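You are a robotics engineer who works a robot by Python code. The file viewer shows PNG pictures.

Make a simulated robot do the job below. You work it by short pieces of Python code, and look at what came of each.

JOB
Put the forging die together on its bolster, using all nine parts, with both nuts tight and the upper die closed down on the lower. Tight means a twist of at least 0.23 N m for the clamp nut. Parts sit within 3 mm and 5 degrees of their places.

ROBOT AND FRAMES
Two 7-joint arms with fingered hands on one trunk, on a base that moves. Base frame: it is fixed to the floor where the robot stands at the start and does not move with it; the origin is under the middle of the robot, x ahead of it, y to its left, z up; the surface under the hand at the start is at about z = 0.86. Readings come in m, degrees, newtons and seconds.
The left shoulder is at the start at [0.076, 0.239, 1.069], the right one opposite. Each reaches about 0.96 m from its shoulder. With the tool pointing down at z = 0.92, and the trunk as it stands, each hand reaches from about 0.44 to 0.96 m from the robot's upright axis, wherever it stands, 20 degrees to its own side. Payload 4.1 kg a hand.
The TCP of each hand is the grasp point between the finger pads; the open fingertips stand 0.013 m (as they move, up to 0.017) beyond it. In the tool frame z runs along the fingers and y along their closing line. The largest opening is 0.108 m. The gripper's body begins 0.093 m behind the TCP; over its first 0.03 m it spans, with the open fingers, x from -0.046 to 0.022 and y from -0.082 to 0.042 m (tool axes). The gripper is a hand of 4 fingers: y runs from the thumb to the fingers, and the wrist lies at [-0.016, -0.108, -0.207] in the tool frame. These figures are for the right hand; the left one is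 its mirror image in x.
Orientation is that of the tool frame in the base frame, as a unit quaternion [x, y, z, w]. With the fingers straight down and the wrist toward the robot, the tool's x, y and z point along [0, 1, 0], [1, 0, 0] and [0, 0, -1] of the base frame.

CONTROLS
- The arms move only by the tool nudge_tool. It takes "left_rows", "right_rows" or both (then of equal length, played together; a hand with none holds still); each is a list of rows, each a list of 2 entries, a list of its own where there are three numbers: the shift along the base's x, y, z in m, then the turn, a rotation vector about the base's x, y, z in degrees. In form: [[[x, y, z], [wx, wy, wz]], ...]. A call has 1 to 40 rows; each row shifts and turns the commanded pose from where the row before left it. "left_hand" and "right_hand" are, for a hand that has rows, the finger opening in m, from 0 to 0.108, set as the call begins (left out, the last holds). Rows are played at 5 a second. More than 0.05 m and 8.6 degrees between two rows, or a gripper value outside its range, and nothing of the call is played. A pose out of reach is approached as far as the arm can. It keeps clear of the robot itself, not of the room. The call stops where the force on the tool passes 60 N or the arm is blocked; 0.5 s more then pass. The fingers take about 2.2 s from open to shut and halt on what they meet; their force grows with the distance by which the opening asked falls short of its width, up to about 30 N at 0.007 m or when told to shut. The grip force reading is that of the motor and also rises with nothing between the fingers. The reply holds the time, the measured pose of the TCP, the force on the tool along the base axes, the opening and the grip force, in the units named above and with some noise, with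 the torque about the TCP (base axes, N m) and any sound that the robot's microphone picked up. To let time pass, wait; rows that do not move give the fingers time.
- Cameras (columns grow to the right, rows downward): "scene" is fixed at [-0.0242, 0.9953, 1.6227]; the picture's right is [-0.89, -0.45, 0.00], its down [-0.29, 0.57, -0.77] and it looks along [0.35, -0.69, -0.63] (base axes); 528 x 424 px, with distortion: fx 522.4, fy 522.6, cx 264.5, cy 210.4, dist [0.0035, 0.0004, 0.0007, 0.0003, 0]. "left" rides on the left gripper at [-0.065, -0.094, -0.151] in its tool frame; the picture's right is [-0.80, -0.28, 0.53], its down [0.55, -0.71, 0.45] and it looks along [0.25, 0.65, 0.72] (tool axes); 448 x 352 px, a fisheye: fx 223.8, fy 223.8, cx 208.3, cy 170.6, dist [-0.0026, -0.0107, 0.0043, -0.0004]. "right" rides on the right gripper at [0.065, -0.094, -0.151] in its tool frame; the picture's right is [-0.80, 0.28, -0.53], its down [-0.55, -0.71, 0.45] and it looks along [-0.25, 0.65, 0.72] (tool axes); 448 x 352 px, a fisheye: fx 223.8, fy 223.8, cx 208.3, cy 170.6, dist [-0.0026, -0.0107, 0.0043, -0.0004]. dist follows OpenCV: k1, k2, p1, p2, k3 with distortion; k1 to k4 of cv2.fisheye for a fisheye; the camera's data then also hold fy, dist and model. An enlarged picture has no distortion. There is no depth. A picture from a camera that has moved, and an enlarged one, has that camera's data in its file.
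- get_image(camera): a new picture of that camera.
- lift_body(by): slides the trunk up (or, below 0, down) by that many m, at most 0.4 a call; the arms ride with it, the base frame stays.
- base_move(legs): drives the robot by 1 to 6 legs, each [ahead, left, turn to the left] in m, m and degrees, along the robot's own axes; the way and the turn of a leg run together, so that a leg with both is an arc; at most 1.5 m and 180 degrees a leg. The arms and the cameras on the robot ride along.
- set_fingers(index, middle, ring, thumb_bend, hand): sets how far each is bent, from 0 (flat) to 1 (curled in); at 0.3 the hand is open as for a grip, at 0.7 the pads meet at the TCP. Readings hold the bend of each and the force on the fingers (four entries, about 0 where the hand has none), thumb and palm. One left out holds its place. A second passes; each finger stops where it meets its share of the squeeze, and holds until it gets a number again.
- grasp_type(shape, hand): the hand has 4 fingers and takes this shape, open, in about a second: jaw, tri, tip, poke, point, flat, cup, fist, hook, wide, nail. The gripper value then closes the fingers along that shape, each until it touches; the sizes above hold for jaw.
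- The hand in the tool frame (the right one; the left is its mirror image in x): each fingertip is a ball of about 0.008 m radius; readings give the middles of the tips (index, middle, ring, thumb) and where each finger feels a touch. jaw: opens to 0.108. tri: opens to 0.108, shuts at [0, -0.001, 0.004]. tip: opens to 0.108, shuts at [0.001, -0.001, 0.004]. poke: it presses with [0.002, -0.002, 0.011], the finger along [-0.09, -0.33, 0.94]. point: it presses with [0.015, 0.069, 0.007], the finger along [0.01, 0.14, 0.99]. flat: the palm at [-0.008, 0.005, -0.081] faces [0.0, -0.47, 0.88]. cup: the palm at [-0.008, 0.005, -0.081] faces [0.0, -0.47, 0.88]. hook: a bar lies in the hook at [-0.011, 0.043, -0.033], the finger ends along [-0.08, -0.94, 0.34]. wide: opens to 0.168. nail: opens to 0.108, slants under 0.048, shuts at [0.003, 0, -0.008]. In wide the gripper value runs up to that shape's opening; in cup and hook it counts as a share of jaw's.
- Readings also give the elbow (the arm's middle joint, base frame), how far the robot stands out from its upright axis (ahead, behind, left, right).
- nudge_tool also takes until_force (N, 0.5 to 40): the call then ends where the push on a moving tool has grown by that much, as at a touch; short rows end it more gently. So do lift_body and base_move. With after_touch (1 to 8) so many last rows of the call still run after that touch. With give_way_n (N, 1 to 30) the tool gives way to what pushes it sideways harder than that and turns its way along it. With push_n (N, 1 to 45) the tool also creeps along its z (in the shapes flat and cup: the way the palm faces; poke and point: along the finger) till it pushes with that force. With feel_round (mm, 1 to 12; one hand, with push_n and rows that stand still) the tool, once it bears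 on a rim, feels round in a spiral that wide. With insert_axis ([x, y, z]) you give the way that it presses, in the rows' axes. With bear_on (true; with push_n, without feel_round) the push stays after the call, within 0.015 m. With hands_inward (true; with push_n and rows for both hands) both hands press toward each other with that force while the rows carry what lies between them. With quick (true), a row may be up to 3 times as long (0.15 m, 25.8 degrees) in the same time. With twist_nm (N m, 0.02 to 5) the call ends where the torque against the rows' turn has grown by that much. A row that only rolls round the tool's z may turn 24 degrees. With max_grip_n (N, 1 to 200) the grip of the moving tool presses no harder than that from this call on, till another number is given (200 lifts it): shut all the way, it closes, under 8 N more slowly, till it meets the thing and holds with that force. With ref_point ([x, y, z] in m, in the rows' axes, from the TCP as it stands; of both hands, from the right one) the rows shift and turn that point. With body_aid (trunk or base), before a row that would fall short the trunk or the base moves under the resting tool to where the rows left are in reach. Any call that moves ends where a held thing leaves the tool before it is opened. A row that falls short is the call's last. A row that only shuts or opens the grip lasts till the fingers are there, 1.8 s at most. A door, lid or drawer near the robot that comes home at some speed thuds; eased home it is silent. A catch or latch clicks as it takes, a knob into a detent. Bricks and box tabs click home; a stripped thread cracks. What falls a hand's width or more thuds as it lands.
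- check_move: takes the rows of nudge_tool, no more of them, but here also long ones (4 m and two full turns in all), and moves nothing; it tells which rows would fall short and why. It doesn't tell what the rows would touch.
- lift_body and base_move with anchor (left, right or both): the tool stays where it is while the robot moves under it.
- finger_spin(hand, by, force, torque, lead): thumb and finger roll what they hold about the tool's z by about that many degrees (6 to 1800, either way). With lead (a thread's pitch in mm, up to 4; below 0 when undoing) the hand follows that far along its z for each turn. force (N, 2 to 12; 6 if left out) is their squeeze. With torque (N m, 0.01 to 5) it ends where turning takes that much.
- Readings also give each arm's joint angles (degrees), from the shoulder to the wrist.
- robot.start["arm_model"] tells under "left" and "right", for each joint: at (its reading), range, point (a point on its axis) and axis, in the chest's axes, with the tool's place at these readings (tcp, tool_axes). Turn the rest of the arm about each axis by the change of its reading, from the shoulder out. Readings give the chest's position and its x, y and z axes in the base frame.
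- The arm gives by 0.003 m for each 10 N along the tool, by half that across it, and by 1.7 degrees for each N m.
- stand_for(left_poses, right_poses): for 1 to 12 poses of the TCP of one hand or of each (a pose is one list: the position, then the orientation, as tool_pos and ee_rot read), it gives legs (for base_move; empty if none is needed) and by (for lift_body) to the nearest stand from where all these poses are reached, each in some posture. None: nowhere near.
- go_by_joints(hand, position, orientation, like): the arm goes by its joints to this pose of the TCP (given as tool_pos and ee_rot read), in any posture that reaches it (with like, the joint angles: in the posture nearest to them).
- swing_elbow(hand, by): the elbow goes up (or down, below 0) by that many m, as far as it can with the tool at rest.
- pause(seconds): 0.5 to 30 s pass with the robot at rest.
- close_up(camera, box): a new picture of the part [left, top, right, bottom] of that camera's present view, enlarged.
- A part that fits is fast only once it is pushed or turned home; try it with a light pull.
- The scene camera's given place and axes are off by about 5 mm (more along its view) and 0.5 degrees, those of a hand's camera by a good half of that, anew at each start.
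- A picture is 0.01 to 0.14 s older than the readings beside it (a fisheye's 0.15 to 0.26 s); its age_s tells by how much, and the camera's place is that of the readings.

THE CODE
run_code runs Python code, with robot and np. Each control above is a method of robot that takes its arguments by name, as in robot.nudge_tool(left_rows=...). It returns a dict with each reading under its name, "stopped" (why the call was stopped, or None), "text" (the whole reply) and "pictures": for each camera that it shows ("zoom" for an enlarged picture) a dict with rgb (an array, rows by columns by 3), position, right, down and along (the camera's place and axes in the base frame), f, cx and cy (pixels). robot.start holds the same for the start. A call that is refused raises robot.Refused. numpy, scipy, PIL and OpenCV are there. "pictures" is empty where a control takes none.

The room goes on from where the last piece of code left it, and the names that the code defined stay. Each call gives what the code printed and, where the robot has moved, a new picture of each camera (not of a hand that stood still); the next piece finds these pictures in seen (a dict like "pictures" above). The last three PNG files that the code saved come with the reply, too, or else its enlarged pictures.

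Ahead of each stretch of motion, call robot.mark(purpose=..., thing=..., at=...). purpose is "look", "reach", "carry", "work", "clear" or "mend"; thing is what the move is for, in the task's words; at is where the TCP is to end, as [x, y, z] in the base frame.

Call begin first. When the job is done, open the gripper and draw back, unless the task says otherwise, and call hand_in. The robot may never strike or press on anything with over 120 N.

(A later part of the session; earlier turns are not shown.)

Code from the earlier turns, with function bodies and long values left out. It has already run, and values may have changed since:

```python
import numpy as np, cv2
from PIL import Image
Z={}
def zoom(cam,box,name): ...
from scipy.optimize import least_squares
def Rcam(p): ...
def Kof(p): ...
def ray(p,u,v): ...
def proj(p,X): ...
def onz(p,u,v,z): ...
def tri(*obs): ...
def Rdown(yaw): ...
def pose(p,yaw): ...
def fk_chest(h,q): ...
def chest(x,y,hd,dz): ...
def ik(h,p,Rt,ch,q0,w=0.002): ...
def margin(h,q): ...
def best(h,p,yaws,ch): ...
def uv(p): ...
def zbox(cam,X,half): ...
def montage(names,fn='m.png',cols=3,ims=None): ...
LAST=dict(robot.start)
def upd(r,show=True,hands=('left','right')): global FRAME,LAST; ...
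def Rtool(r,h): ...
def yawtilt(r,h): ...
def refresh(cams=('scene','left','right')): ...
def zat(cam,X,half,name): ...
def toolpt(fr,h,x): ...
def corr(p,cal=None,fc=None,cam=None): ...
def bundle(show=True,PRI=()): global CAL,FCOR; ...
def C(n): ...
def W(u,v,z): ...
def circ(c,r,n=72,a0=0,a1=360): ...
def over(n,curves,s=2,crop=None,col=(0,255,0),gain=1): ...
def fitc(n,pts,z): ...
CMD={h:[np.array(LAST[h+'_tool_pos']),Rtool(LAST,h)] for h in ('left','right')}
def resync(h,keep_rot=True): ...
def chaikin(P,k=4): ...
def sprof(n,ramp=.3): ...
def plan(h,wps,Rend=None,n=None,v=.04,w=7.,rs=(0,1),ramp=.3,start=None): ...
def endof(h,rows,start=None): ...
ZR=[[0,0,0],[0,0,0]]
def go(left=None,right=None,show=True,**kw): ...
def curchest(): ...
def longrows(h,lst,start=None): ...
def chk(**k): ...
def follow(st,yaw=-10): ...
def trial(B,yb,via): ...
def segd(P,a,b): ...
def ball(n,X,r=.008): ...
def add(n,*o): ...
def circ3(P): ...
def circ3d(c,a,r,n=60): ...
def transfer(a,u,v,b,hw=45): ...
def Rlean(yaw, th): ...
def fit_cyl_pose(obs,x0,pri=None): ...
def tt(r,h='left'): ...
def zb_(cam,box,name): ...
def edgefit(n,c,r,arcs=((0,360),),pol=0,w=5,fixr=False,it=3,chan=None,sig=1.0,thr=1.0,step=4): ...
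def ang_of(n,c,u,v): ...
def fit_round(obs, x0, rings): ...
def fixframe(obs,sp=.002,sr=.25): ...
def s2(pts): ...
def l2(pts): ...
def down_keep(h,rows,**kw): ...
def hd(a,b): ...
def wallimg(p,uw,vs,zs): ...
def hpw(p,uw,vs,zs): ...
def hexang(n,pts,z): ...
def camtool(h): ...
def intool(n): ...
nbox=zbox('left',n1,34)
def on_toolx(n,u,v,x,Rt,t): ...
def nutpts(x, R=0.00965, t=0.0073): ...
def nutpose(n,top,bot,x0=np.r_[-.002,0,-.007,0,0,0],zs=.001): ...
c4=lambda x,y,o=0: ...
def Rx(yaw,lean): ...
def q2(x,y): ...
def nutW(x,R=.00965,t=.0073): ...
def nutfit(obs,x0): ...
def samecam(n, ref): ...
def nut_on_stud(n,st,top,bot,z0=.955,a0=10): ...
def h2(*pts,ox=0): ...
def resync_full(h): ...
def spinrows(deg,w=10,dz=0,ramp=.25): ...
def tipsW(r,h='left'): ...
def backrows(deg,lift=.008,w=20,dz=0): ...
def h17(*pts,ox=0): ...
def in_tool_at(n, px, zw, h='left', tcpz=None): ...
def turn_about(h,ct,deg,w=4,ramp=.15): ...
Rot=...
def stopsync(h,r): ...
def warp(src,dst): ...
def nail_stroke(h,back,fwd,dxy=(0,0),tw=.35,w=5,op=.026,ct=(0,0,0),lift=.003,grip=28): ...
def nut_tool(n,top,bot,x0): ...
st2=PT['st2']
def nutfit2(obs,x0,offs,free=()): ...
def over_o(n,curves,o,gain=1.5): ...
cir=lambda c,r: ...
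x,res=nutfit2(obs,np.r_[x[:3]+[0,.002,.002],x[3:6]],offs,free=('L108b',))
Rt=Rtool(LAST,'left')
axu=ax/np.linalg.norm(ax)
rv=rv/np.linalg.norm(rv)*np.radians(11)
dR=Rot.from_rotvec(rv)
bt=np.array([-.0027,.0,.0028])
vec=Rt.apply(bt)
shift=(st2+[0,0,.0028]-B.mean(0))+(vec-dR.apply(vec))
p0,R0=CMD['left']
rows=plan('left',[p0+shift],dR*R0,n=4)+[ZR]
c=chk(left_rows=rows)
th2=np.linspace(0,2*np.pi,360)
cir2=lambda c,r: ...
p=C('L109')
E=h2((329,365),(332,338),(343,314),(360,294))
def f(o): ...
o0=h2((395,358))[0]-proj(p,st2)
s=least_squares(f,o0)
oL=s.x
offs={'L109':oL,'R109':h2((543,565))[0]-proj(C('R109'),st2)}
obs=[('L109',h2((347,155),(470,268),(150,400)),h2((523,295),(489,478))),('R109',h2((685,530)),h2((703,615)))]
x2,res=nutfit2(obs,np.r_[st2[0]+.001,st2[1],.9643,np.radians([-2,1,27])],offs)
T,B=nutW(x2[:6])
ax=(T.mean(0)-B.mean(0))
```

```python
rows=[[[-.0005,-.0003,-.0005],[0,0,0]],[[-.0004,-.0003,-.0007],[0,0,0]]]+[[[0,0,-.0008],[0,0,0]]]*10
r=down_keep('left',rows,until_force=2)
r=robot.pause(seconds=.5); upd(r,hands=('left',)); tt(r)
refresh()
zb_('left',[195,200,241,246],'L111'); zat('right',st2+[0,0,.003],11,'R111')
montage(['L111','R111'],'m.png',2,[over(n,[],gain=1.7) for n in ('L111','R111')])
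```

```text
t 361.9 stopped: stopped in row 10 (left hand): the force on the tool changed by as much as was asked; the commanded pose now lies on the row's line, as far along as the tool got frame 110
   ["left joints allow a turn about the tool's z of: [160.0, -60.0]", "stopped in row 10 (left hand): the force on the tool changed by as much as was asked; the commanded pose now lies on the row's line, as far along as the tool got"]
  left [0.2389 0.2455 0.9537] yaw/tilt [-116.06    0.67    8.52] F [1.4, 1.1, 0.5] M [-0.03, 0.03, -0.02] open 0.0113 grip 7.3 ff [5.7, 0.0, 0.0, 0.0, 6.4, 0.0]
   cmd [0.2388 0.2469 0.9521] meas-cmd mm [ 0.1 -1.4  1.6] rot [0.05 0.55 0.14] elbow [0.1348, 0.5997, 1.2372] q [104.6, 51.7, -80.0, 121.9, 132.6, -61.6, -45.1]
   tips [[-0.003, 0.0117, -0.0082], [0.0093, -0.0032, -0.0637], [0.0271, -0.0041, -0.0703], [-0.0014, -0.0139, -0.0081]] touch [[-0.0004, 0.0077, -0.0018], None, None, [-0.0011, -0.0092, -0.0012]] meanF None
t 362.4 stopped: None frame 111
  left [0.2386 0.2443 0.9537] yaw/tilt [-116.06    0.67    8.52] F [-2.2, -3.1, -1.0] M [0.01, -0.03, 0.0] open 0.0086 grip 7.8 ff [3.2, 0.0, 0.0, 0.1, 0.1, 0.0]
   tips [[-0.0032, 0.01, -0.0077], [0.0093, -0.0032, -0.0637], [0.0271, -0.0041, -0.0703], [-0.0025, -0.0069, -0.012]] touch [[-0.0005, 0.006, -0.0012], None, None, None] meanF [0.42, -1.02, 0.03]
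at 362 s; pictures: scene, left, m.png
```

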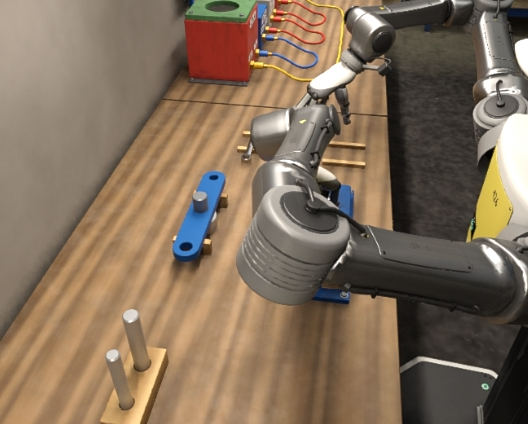

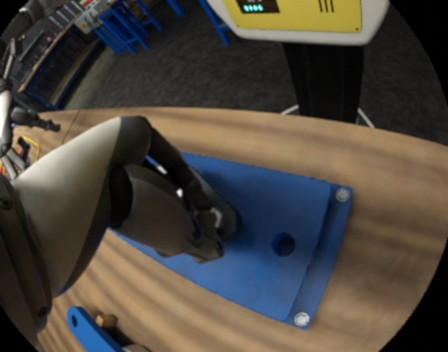

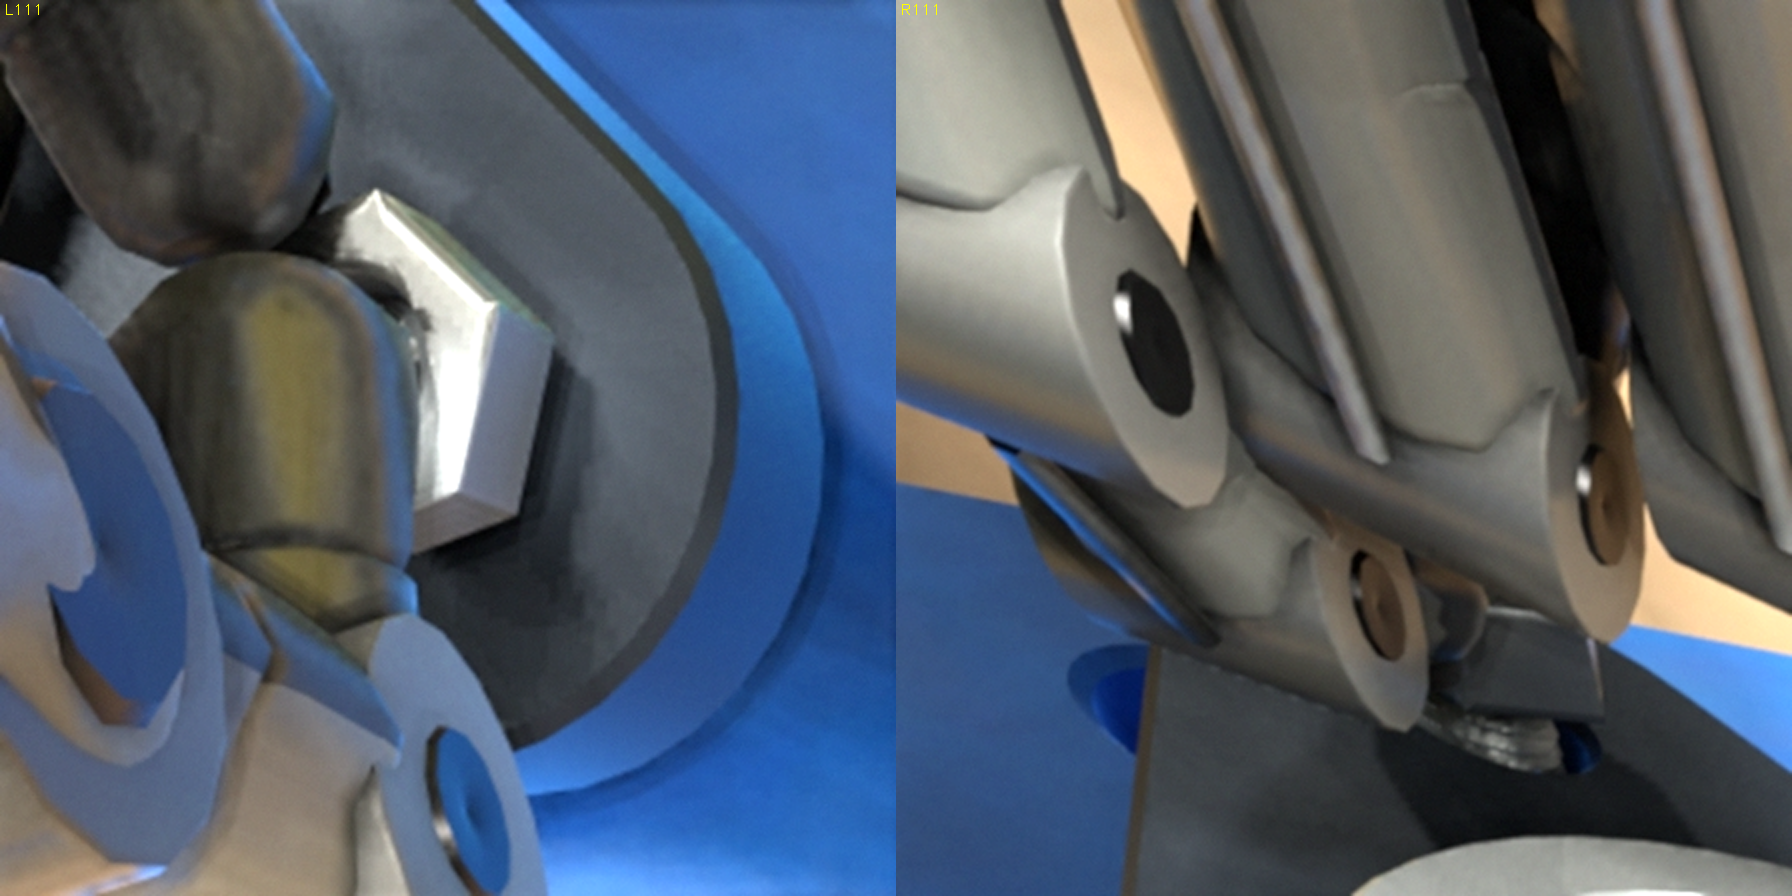

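```python
robot.mark(purpose='reach',thing='second clamp nut',at=[0.2378,0.2472,0.9585])
resync('left'); CMD['left'][0][:2]=[.2388,.2469]
S2=np.array([.2375,.2478,.9585])
for y0,y1 in ((-66,-246),(-68,-248)):
    print(y0,chk(left_rows=longrows('left',[(S2+[0,0,.015],-110),(S2+[0,0,.015],y0),(S2,y0),(S2,-160),(S2,y1),(S2,-160),(S2,y0)],None)))
rows=[ZR]*2+plan('left',[[S2[0],S2[1],.974]],Rx(-108,2),n=4)
r=go(rows,left_hand=0.03)
r=robot.grasp_type(shape='tip',hand='left'); upd(r,hands=('left',)); tt(r)
refresh()
zat('left',st2,14,'L113'); zat('right',st2+[0,0,.0],11,'R113'); zat('scene',st2,10,'S113')
montage(['L113','R113'],'m.png',2,[over(n,[],gain=1.5) for n in ('L113','R113')])
```

```text
-66 ['every row is in reach']
-68 ['every row is in reach']
t 365.1 stopped: None frame 112
   ["left joints allow a turn about the tool's z of: [160.0, -40.0]"]
  left [0.2372 0.2475 0.9733] yaw/tilt [-108.07   -0.95   -1.59] F [0.7, 0.4, 0.6] M [0.02, -0.02, -0.02] open 0.0299 grip 0.0 ff [0.0, 0.0, 0.0, 0.1, 0.0, 0.1]
   cmd [0.2375 0.2478 0.974 ] meas-cmd mm [-0.3 -0.3 -0.7] rot [ 0.31  0.33 -0.08] elbow [0.1077, 0.6398, 1.2229] q [100.7, 58.3, -76.0, 123.7, 136.5, -55.3, -44.6]
t 366.0 stopped: None frame 113
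  left [0.2386 0.2479 0.9735] yaw/tilt [-108.18   -1.06   -1.57] F [-0.2, -0.1, 0.1] M [0.01, 0.02, 0.04] open 0.1012 grip 0.0 ff [0.0, 0.0, 0.0, 0.0, 0.0, 0.0]
   tips [[0.0006, 0.0616, 0.0031], [0.0099, -0.0043, -0.0507], [0.0272, -0.0073, -0.0599], [0.0075, -0.0598, 0.0012]] touch None meanF None
at 366 s; pictures: scene, left, m.png
```

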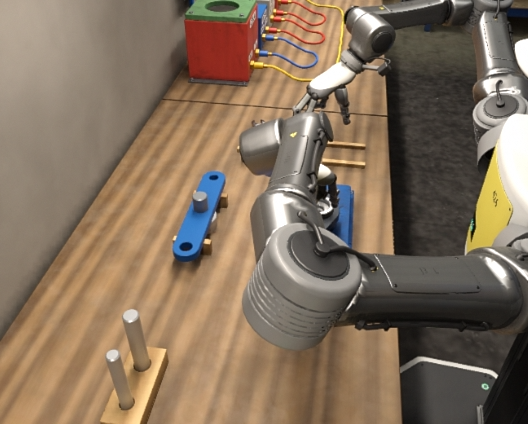

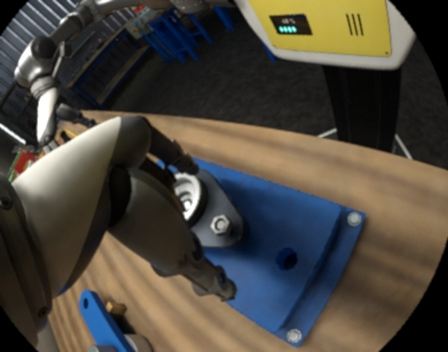

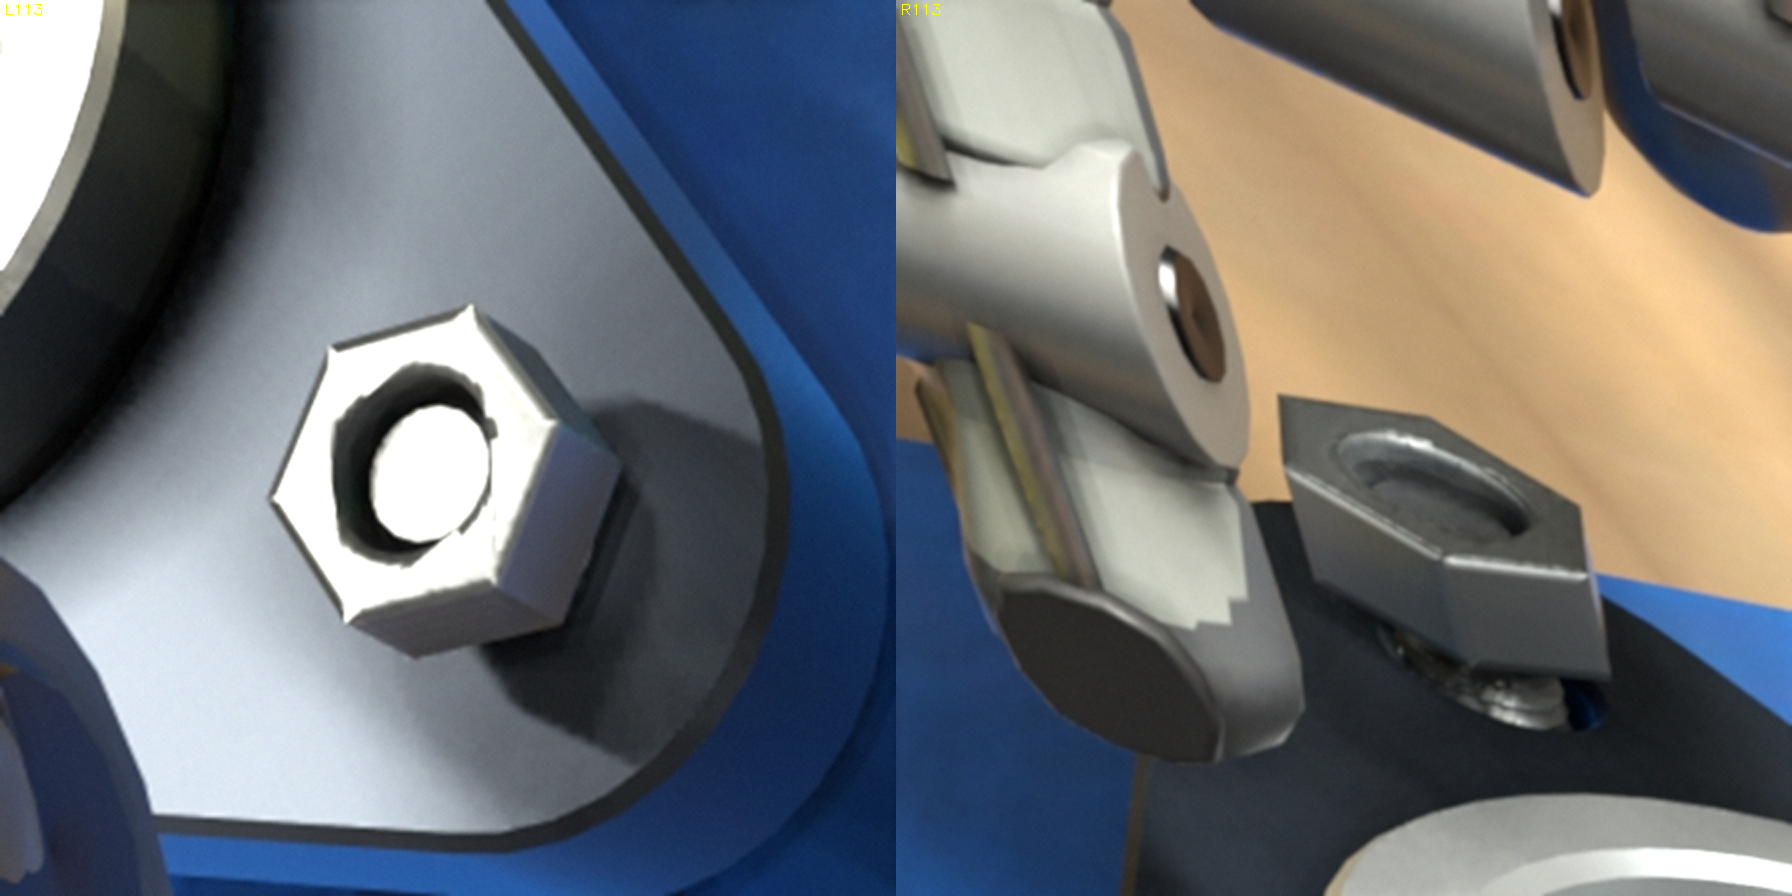

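```python
d=h2((430,474))[0]-proj(C('L113'),st2); print(d)
x3,res=nutfit2([('L113',h2((472,305),(557,421),(498,583),(347,622),(270,498),(329,347)),h2((623,465),(562,625),(413,660)))],[st2[0],st2[1],.956,0,0,np.radians(20)],{'L113':d}); print(x3[:3]-st2,np.degrees(x3[3:]),res)
z,a,res=nut_on_stud('L113',st2,[q-d for q in h2((472,305),(557,421),(498,583),(347,622),(270,498),(329,347))],[q-d for q in h2((623,465),(562,625),(413,660))],z0=.956,a0=20); print(z,a)
fl=(a+60)%60-30; print([fl-60*k for k in range(0,4)])
for tz in (.972,.9735,.975): print(in_tool_at('L113',(215,237),.9542,tcpz=tz))
```

```text
[-5.9332 -7.9908]
[-0.0003  0.0006  0.0032] [ 1.7896 -0.4152 26.2074] [ 1.1 -0.2  1.7 -0.5 -0.8  0.8 -0.2  0.7 -0.6  1.7  1.7  0.1 -1.  -1.5 -1.1 -1.  -0.2 -0. ]
0.9564183363363867 25.963954305271514
[np.float64(-4.036045694728486), np.float64(-64.03604569472849), np.float64(-124.03604569472849), np.float64(-184.0360456947285)]
(array([-0.0013, -0.0015,  0.0178]), array([-0.0011,  0.0014, -0.0178]))
(array([-0.0007, -0.0007,  0.0193]), array([-0.0008,  0.0004, -0.0193]))
(array([-0.0001,  0.    ,  0.0208]), array([-0.0005, -0.0006, -0.0208]))
at 366 s; pictures: none, as the robot has not moved
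```

```python
S2=np.array([.2369,.2480,.9578])
rows=plan('left',[[S2[0],S2[1],.9735]],Rx(-66,2),n=8)
c=chk(left_rows=rows+[[[0,0,-.016],[0,0,0]]]); print(c)
if c==['every row is in reach']:
    r=go(rows,left_hand=0.0225,show=False)
    r=down_keep('left',plan('left',[S2],n=5)+[ZR],until_force=4)
    refresh(('left','right'))
    zb_('left',nbox,'L115'); zat('right',st2,11,'R115')
    print(tipsW(r))
    montage(['L115','R115'],'m.png',2,[over(n,[],gain=1.5) for n in ('L115','R115')])
```

```text
['every row is in reach']
t 371.5 stopped: None frame 115
   ["left joints allow a turn about the tool's z of: [0.0, 0.0]"]
  left [0.2368 0.2463 0.9567] yaw/tilt [-66.34   0.26  -1.82] F [0.2, 0.8, 0.1] M [-0.05, 0.01, 0.01] open 0.0244 grip 0.1 ff [0.1, 0.0, 0.0, 0.0, 0.1, 0.0]
   cmd [0.2369 0.248  0.9578] meas-cmd mm [-0.1 -1.7 -1.1] rot [ 0.01  0.54 -0.36] elbow [0.0552, 0.6413, 1.2937] q [117.2, 64.6, -105.1, 143.0, 86.3, -24.6, 27.2]
   tips [[0.0001, 0.0176, 0.004], [0.0096, -0.0039, -0.0511], [0.0272, -0.0073, -0.0599], [0.0005, -0.02, 0.0029]] touch None meanF None
[array([0.244 , 0.2301, 0.9532]), array([0.2292, 0.2647, 0.9532])]
at 372 s; pictures: scene, left, m.png
```

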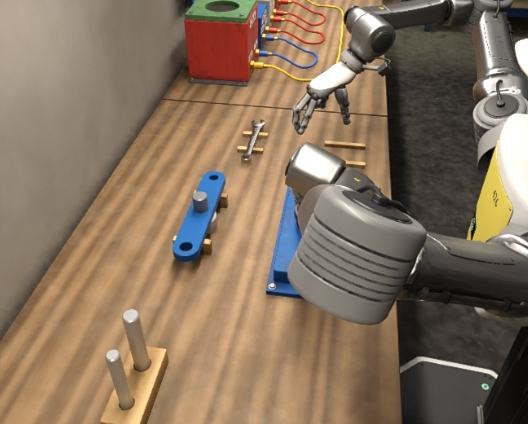

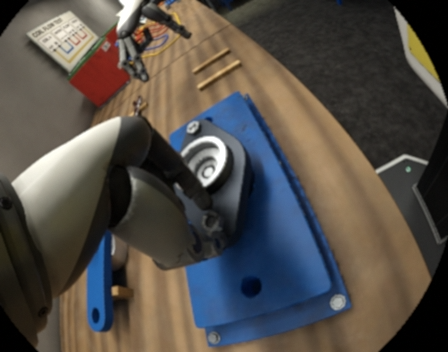

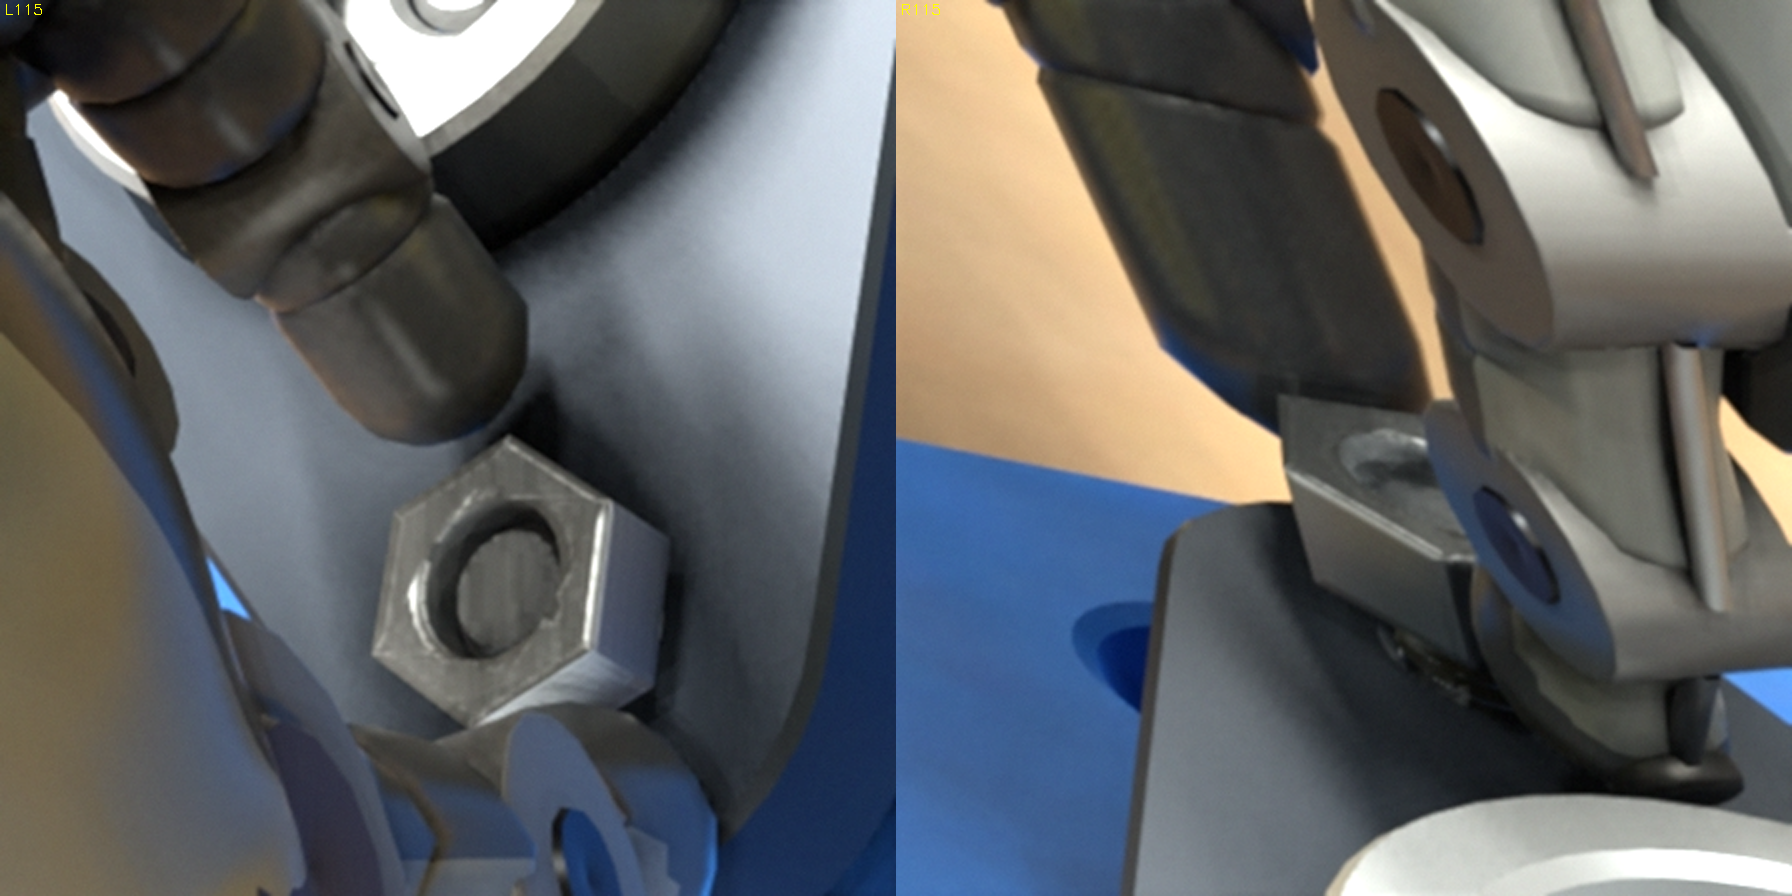

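```python
for tz in (.9567,.958): print(in_tool_at('L115',(254,295),.9542,tcpz=tz))
print('ref',in_tool_at('L85',((1386-896)/2,548/2),.9542,tcpz=.956),in_tool_at('L83',((1360-896)/2,553/2),.9542,tcpz=.9568))
X,Wd=in_tool_at('L115',(254,295),.9542,tcpz=.9575)
off=np.r_[Wd[:2]*.8,0]; print('shift',off)
robot.mark(purpose='work',thing='second clamp nut',at=S2.tolist())
r=go([[list(map(float,off/2)),[0,0,0]]]*2+[ZR],left_hand=0.,max_grip_n=8); tt(r)
if .008<r['left_opening']<.02:
    r=go(spinrows(-180,w=11)+[ZR],twist_nm=.2); stopsync('left',r); tt(r)
refresh()
zb_('left',nbox,'L117'); zat('right',st2,11,'R117'); zat('scene',st2-[0,0,.004],12,'S117')
montage(['L117','R117','S117'],'m.png',3,[np.clip(Z[n]['rgb']*1.5,0,255).astype(np.uint8) for n in ('L117','R117','S117')])
```

```text
(array([-0.0004, -0.0029,  0.0024]), array([-0.0015,  0.0024, -0.0025]))
(array([ 0.0002, -0.0021,  0.0037]), array([-0.0007,  0.0019, -0.0038]))
ref (array([-0.0004,  0.0001,  0.0018]), array([-0.0001,  0.0005, -0.0018])) (array([0.0018, 0.0013, 0.0026]), array([-0.0006,  0.0021, -0.0026]))
shift [-0.0008  0.0017  0.    ]
t 373.2 stopped: None frame 116
   ["left joints allow a turn about the tool's z of: [0.0, 0.0]"]
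  left [0.237  0.247  0.9571] yaw/tilt [-66.34   0.29  -1.93] F [1.7, -2.2, 0.2] M [-0.03, 0.02, 0.0] open 0.0154 grip 8.0 ff [8.0, 0.0, 0.0, 0.0, 5.7, 0.0]
   cmd [0.2361 0.2497 0.9578] meas-cmd mm [ 0.9 -2.7 -0.7] rot [-0.1   0.52 -0.36] elbow [0.0532, 0.643, 1.2895] q [117.3, 65.0, -105.1, 143.1, 86.8, -24.6, 26.6]
   tips [[-0.0014, 0.0138, 0.0044], [0.0087, -0.0027, -0.0599], [0.0272, -0.0073, -0.0684], [0.0005, -0.0148, 0.0021]] touch [[-0.0009, 0.0097, 0.0039], None, None, [-0.0003, -0.0094, 0.0027]] meanF None
t 377.7 stopped: None frame 117
   ["left joints allow a turn about the tool's z of: [30.0, -220.0]"]
  left [0.2354 0.2479 0.9564] yaw/tilt [114.02  -0.52   1.88] F [1.7, 0.1, 0.2] M [0.0, 0.0, 0.01] open 0.0146 grip 8.3 ff [6.5, 0.0, 0.0, 0.1, 7.1, 0.2]
   cmd [0.2361 0.2497 0.9578] meas-cmd mm [-0.7 -1.8 -1.4] rot [ 0.05 -0.3   0.01] elbow [0.1902, 0.4584, 1.2648] q [114.1, 29.8, -83.1, 116.9, 129.0, -108.1, -152.1]
   tips [[-0.0011, 0.014, 0.0041], [0.009, -0.0011, -0.0631], [0.0265, -0.0041, -0.0708], [-0.0007, -0.0163, 0.0027]] touch [[-0.0023, 0.0078, 0.0033], None, None, [0.0002, -0.0089, 0.0027]] meanF None
at 378 s; pictures: scene, left, m.png
```

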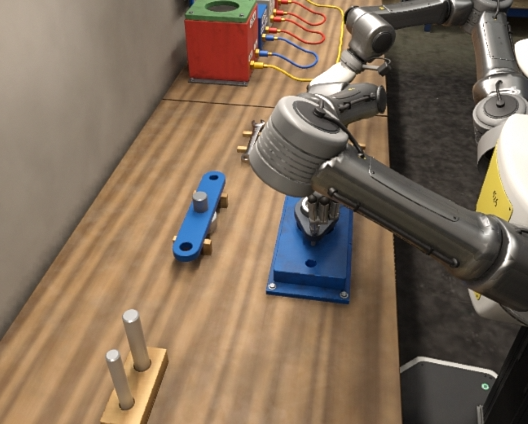

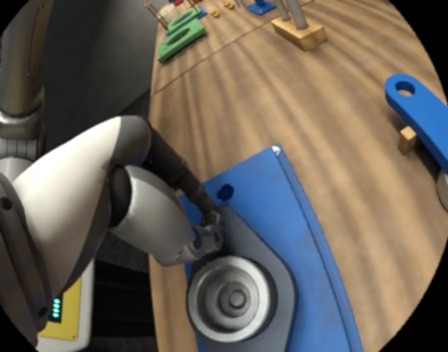

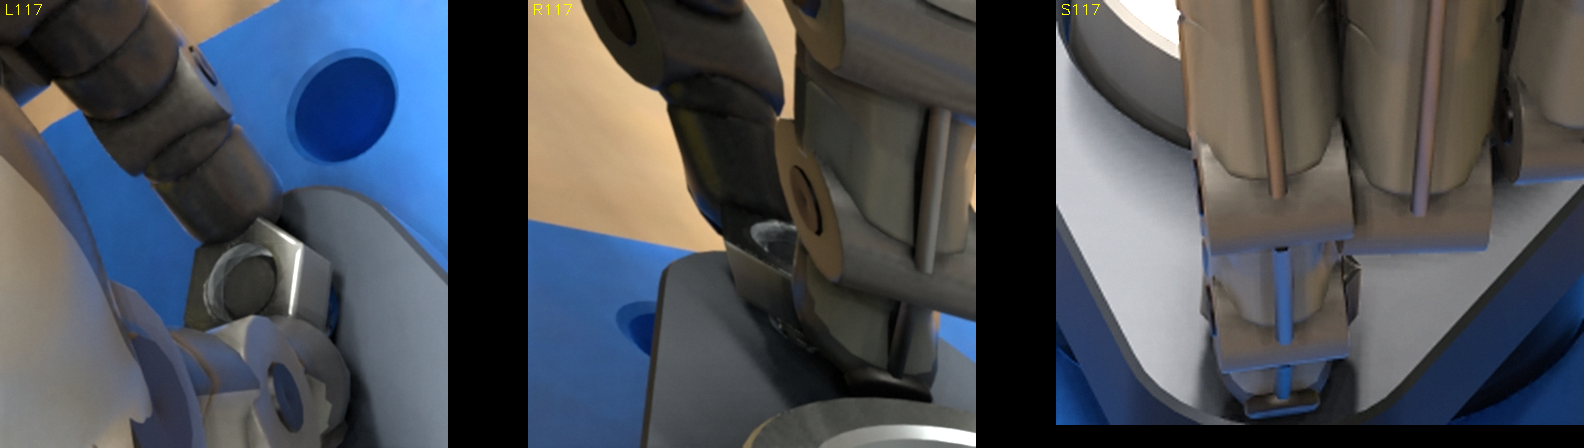

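```python
def tip_stroke(deg=180,dz=0,dxy=(0,0),tw=.2,w=12):
    rows=[ZR]+backrows(deg,lift=.007,dz=dz)
    for k in (-1,-2): rows[k][0][0]+=dxy[0]/2; rows[k][0][1]+=dxy[1]/2
    r=go(rows,left_hand=0.022,show=False); print('back',r['t'],r['stopped'],r['left_tool_pos'],yawtilt(r,'left'),r['left_wrist_force'],r.get('left_touch'),r['left_joint angles'])
    if r['stopped'] or np.linalg.norm(r['left_wrist_force'])>10 or abs(yawtilt(r,'left')[0]+66)>4: return None
    r=go([ZR]*2,left_hand=0.,max_grip_n=8,show=False); print(' grip',r['t'],r['left_opening'],r['left_grasp_force'],r['left_wrist_force'],r.get('left_touch'))
    if not(.009<r['left_opening']<.02): return None
    r=go(spinrows(-deg,w=w),twist_nm=tw,show=False); print(' turn',r['t'],r['stopped'],r['left_tool_pos'],yawtilt(r,'left'),r['left_opening'],r['left_grasp_force'],r['left_wrist_force'],r['left_moment'],r.get('left_touch'))
    if r['stopped']: resync_full('left'); return None
    return r
TURN2=180
for k in range(3):
    r=tip_stroke(dxy=(.0006,-.0005) if k==0 else (0,0))
    if r is None: break
    TURN2+=180; zb_('left',nbox,f'L2_{k}')
refresh()
zat('right',st2,11,'R2')
nm=['L117']+[f'L2_{j}' for j in range(k+1) if f'L2_{j}' in Z]
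montage(nm,'m.png',4,[np.clip(Z[n]['rgb']*1.5,0,255).astype(np.uint8) for n in nm]); print(TURN2)
```

```text
back 382.0 None [0.2372, 0.2476, 0.9579] [-65.86   0.12  -2.2 ] [0.7, -0.4, 0.1] None [143.5, 51.8, -130.3, 140.2, 127.8, -1.7, -5.4]
 grip 383.5 0.0133 7.4 [0.5, -0.6, 0.5] [[-0.0007, 0.0083, 0.0047], None, None, [0.0009, -0.009, 0.0023]]
 turn 387.8 None [0.2378, 0.2482, 0.9585] [113.91  -0.7    2.19] 0.0139 7.9 [-2.2, -0.3, -0.1] [-0.02, 0.01, 0.02] [[-0.0013, 0.0074, 0.0044], None, None, [0.0008, -0.0088, 0.0037]]
back 392.1 None [0.238, 0.2487, 0.9583] [-65.98   0.48  -2.24] [0.1, 0.3, -0.4] None [143.9, 51.1, -130.3, 139.8, 132.4, -1.3, -9.7]
 grip 393.6 0.0124 8.0 [0.1, -0.7, 0.2] [[-0.0013, 0.0082, 0.0033], None, None, [0.0002, -0.0089, 0.0031]]
 turn 397.9 None [0.2355, 0.2471, 0.9573] [114.02  -0.84   2.28] 0.0102 8.0 [0.3, -0.6, -0.5] [0.02, -0.02, 0.02] [[-0.0015, 0.0076, 0.0042], None, None, [0.0003, -0.0088, 0.0044]]
back 402.2 None [0.2368, 0.2475, 0.9581] [-65.86   0.37  -2.26] [-0.1, 0.3, 0.2] None [143.5, 51.7, -131.2, 140.7, 122.6, -0.9, -1.1]
 grip 403.3 0.0105 7.7 [1.4, -1.4, -0.1] [[-0.001, 0.0081, 0.005], None, None, [0.0004, -0.0094, 0.0039]]
 turn 407.6 None [0.2376, 0.2485, 0.9584] [113.79  -0.72   2.31] 0.0121 7.6 [-2.4, 0.6, 2.0] [-0.02, 0.01, 0.02] [[-0.0011, 0.008, 0.0055], None, None, [-0.0001, -0.0097, 0.0041]]
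720
at 408 s; pictures: scene, m.png
```

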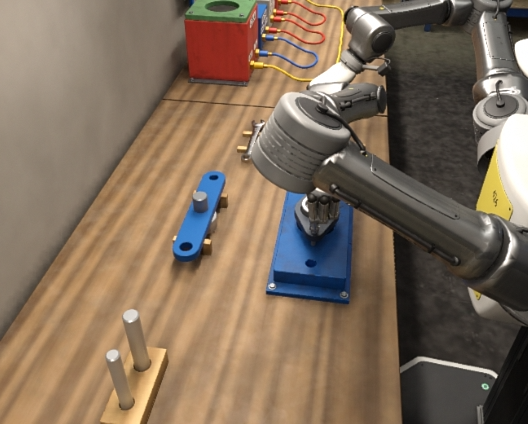

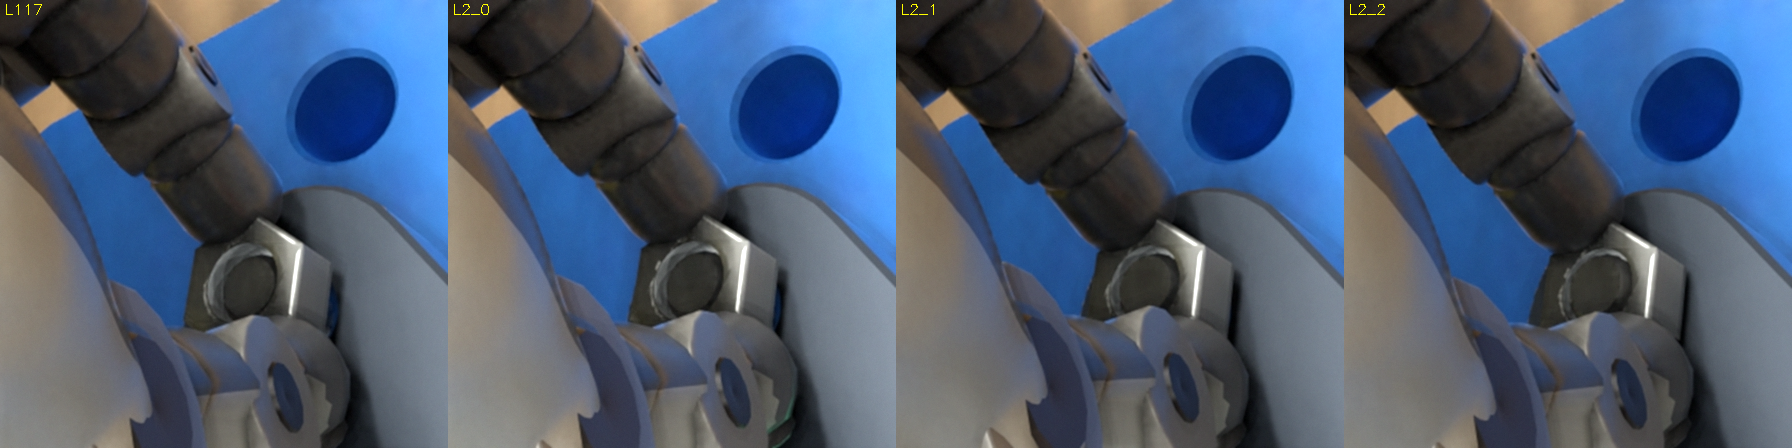

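```python
for k in range(3,7):
    r=tip_stroke(dz=-.0008 if k==3 else (-.0003 if k==5 else 0))
    if r is None: break
    TURN2+=180; zb_('left',nbox,f'L2_{k}')
refresh()
zat('right',st2,11,'R2')
nm=[f'L2_{j}' for j in range(3,k+1) if f'L2_{j}' in Z]
montage(nm,'m.png',4,[np.clip(Z[n]['rgb']*1.5,0,255).astype(np.uint8) for n in nm]); print(TURN2)
```

```text
back 412.0 None [0.2379, 0.2503, 0.9556] [-65.98   0.32  -2.04] [1.0, 0.2, 0.2] None [143.6, 51.6, -130.4, 140.0, 129.3, -1.6, -7.1]
 grip 413.5 0.0113 8.1 [1.1, 0.0, 0.3] [[-0.0009, 0.0097, 0.0042], None, None, [-0.0002, -0.0074, 0.0036]]
 turn 417.7 None [0.2368, 0.2463, 0.9553] [113.66  -0.81   2.17] 0.0128 7.7 [0.0, 0.4, 2.0] [0.02, -0.03, -0.01] [[-0.0015, 0.0083, 0.0049], None, None, [-0.0001, -0.0089, 0.0047]]
back 421.9 None [0.2367, 0.2467, 0.955] [-66.2    0.36  -2.27] [0.4, 0.3, -0.8] None [143.5, 51.5, -130.2, 140.1, 130.4, -1.5, -8.2]
 grip 423.4 0.0136 7.6 [1.2, -2.5, -0.2] [[-0.0013, 0.0083, 0.0049], None, None, [0.0001, -0.0086, 0.0041]]
 turn 427.7 None [0.2365, 0.2483, 0.9573] [113.66  -0.69   2.19] 0.0116 4.6 [-0.1, 0.4, 4.0] [0.05, -0.01, 0.04] [[-0.001, 0.0066, 0.0069], None, None, [0.0002, -0.0094, 0.0062]]
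back 432.3 None [0.2383, 0.2477, 0.9562] [-66.2    0.2   -2.07] [-0.1, 0.6, -0.9] None [143.4, 51.1, -129.3, 138.9, 137.6, -2.5, -14.6]
 grip 433.8 0.0129 7.9 [1.4, -0.4, 2.0] [[-0.0022, 0.0085, 0.0048], None, None, [-0.0001, -0.0099, 0.0042]]
 turn 438.1 None [0.2354, 0.2475, 0.9564] [113.54  -0.64   1.97] 0.0129 5.7 [0.6, 0.5, 4.3] [-0.04, -0.04, 0.01] [[-0.0008, 0.0083, 0.0074], None, None, [0.0, -0.0093, 0.0062]]
back 443.1 None [0.2352, 0.2481, 0.9556] [-66.2    0.25  -2.29] [0.6, -0.2, 0.1] None [143.3, 51.4, -130.3, 140.1, 129.3, -1.3, -7.3]
 grip 444.6 0.0109 8.8 [1.3, -0.8, 0.0] [[-0.0011, 0.0076, 0.0065], None, None, [0.0001, -0.0088, 0.0053]]
 turn 448.9 None [0.2371, 0.2488, 0.9597] [113.66  -0.6    1.75] 0.01 8.0 [-0.9, 0.0, 5.4] [-0.02, 0.02, 0.07] [[-0.0003, 0.0094, 0.0111], None, None, [0.0006, -0.0092, 0.01]]
1440
at 449 s; pictures: scene, m.png
```

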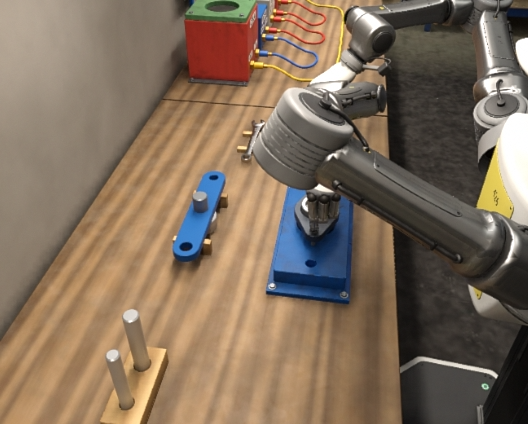

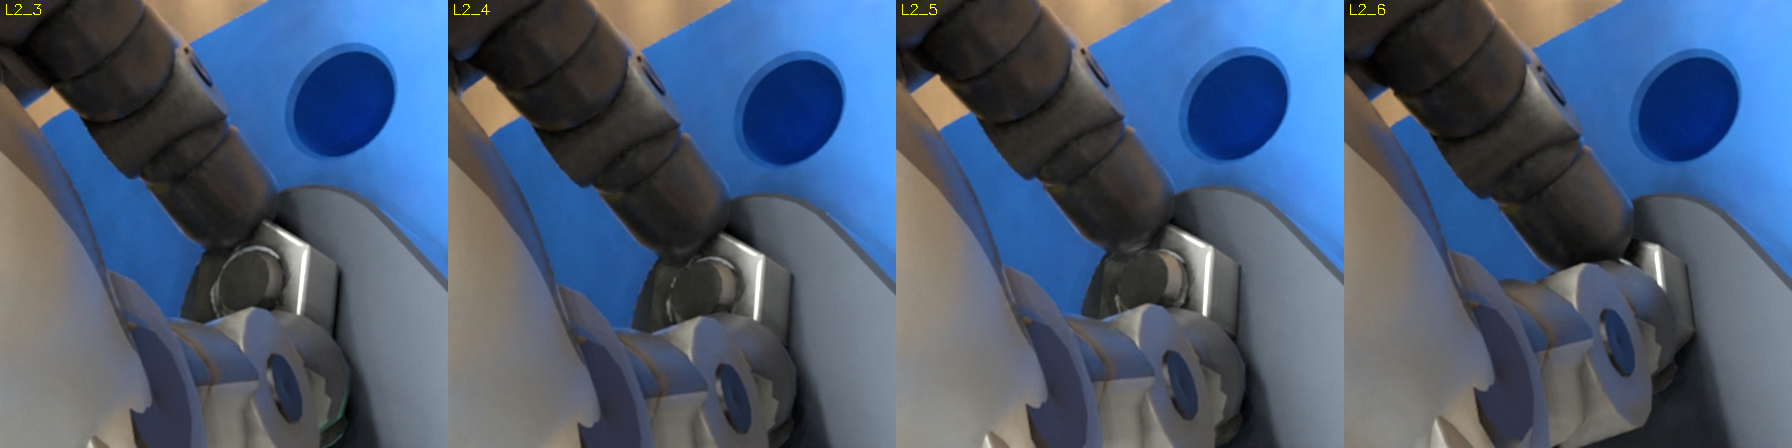

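```python
robot.mark(purpose='reach',thing='second clamp nut',at=[0.2385,0.2475,0.943])
rows=[ZR]+[[[0,0,.005],[0,0,2.]],[[0,0,.007],[0,0,6.]],[[0,0,.005],[0,0,8.4]]]
rest=(-112+246)-16.4; an=np.array([14,18,20,20,18,15,9,4.]); an*=rest/an.sum(); rows+=[[[0,0,0],[0,0,float(a)]] for a in an]
c=chk(left_rows=rows); print(c,an,CMD['left'][0])
if c==['every row is in reach']:
    r=go(rows,left_hand=0.024)
    r=robot.grasp_type(shape='nail',hand='left'); upd(r,hands=('left',)); tt(r)
    refresh()
    zat('left',st2,14,'L140'); zat('right',st2+[0,0,.0],11,'R140')
    montage(['L140','R140'],'m.png',2,[over(n,[],gain=1.5) for n in ('L140','R140')])
```

```text
['every row is in reach'] [13.9525 17.939  19.9322 19.9322 17.939  14.9492  8.9695  3.9864] [0.2367 0.2492 0.9567]
t 452.5 stopped: None frame 139
   ["left joints allow a turn about the tool's z of: [160.0, -90.0]"]
  left [0.2365 0.2477 0.9733] yaw/tilt [-112.03   -1.29   -1.85] F [0.2, -0.1, -0.3] M [0.03, 0.01, 0.01] open 0.0256 grip 0.0 ff [0.1, 0.0, 0.1, 0.0, 0.0, 0.1]
   cmd [0.2367 0.2492 0.9737] meas-cmd mm [-0.2 -1.5 -0.4] rot [ 0.    0.54 -0.04] elbow [0.1047, 0.6258, 1.2514] q [106.5, 57.5, -83.0, 121.4, 143.4, -54.3, -53.9]
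t 453.4 stopped: None frame 140
  left [0.2365 0.2479 0.973 ] yaw/tilt [-112.14   -1.21   -1.98] F [-0.2, 0.3, -0.2] M [0.04, 0.02, 0.0] open 0.0992 grip 0.1 ff [0.1, 0.1, 0.0, 0.0, 0.0, 0.1]
   tips [[-0.0004, 0.0611, 0.0027], [0.0089, -0.004, -0.0503], [0.0273, -0.0084, -0.0603], [0.0065, -0.0598, 0.0012]] touch None meanF None
at 453 s; pictures: scene, left, m.png
```

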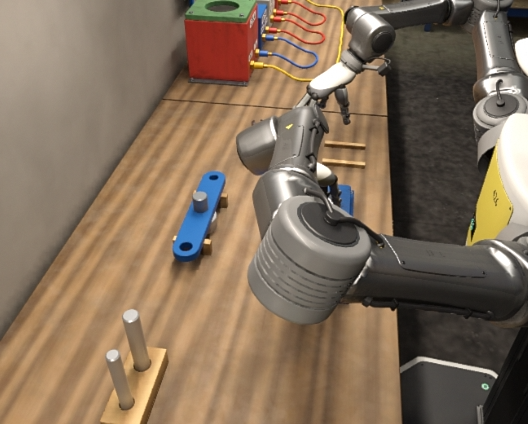

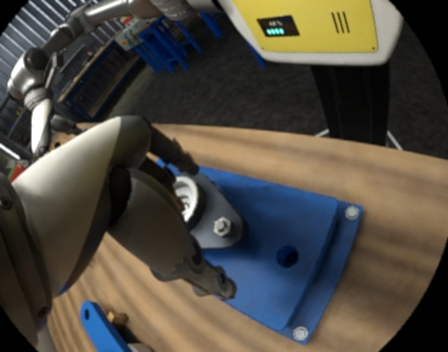

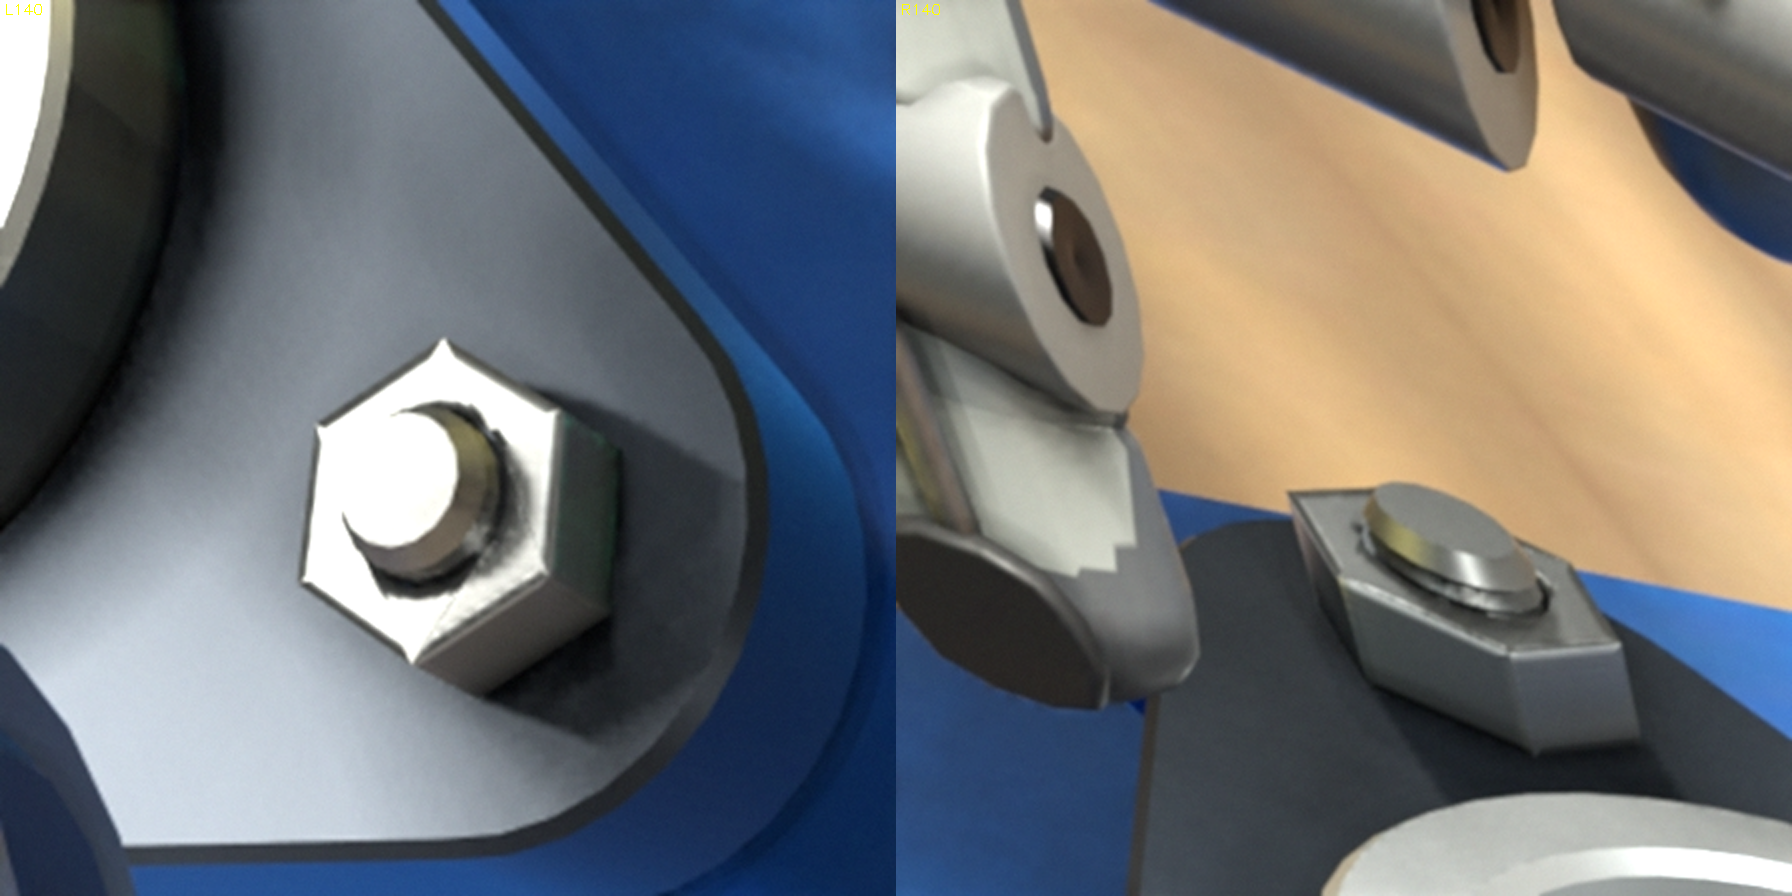

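```python
d=h2((402,478))[0]-proj(C('L140'),st2)
z,a,res=nut_on_stud('L140',st2,[q-d for q in h2((445,338),(558,412),(546,574),(413,662),(302,582),(318,427))],[q-d for q in h2((622,452),(609,612),(480,697))],z0=.951,a0=40); print(z,a,res)
fl=(a+60)%60-30; print([fl-60*k for k in range(0,4)])
X,Wd=in_tool_at('L140',(201,239),.9542,tcpz=.9732); print(X,Wd)
R2=Rx(-110,2.3)
# stud should end at tool (-0.0015,-0.0005) when the TCP is at 0.9435
tgt=CMD['left'][0][:2]+Wd[:2]-R2.apply([-.0015,-.0005,-.0107])[:2]; print(tgt)
rows=plan('left',[[tgt[0],tgt[1],.953]],R2,n=8)+[ZR]
r=go(rows,left_hand=0.026,show=False)
r=down_keep('left',[[[0,0,-.003],[0,0,0]]]*2+[[[0,0,-.0015],[0,0,0]]]*6,until_force=2.5)
refresh(('left',))
zb_('left',nbox,'L142')
montage(['L142','L93'],'m.png',2,[np.clip(Z[n]['rgb']*1.6,0,255).astype(np.uint8) for n in ('L142','L93')])
```

```text
0.9506529377019278 40.74896084416771 [ 0.2  1.3  2.2 -0.4  1.9  1.   1.   0.5 -0.3  0.4  0.6 -1.  -1.9 -1.5 -0.9 -0.8 -2.3 -1.1  1.3  0.4]
[np.float64(10.748960844167712), np.float64(-49.25103915583229), np.float64(-109.25103915583229), np.float64(-169.2510391558323)]
[ 0.     -0.0007  0.019 ] [-0.0001 -0.     -0.019 ]
[0.2377 0.2477]
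t 459.6 stopped: stopped in row 7 (left hand): the force on the tool changed by as much as was asked; the commanded pose now lies on the row's line, as far along as the tool got frame 142
   ["left joints allow a turn about the tool's z of: [160.0, -90.0]", "stopped in row 7 (left hand): the force on the tool changed by as much as was asked; the commanded pose now lies on the row's line, as far along as the tool got"]
  left [0.2383 0.2458 0.9423] yaw/tilt [-110.16   -1.21   -2.23] F [0.2, -0.6, 1.8] M [0.05, -0.02, -0.01] open 0.0254 grip 0.1 ff [0.1, 0.0, 0.0, 0.0, 1.5, 0.0]
   cmd [0.2377 0.2477 0.938 ] meas-cmd mm [ 0.6 -1.9  4.3] rot [-0.07  0.42 -0.18] elbow [0.1114, 0.6254, 1.2414] q [105.0, 56.8, -86.1, 123.3, 140.1, -49.4, -53.0]
   tips [[-0.0016, 0.0217, -0.0074], [0.0095, -0.0041, -0.0515], [0.0273, -0.0084, -0.0603], [0.0003, -0.0219, -0.0086]] touch [None, None, None, [-0.0048, -0.0174, 0.0004]] meanF None
at 460 s; pictures: scene, left, m.png
```

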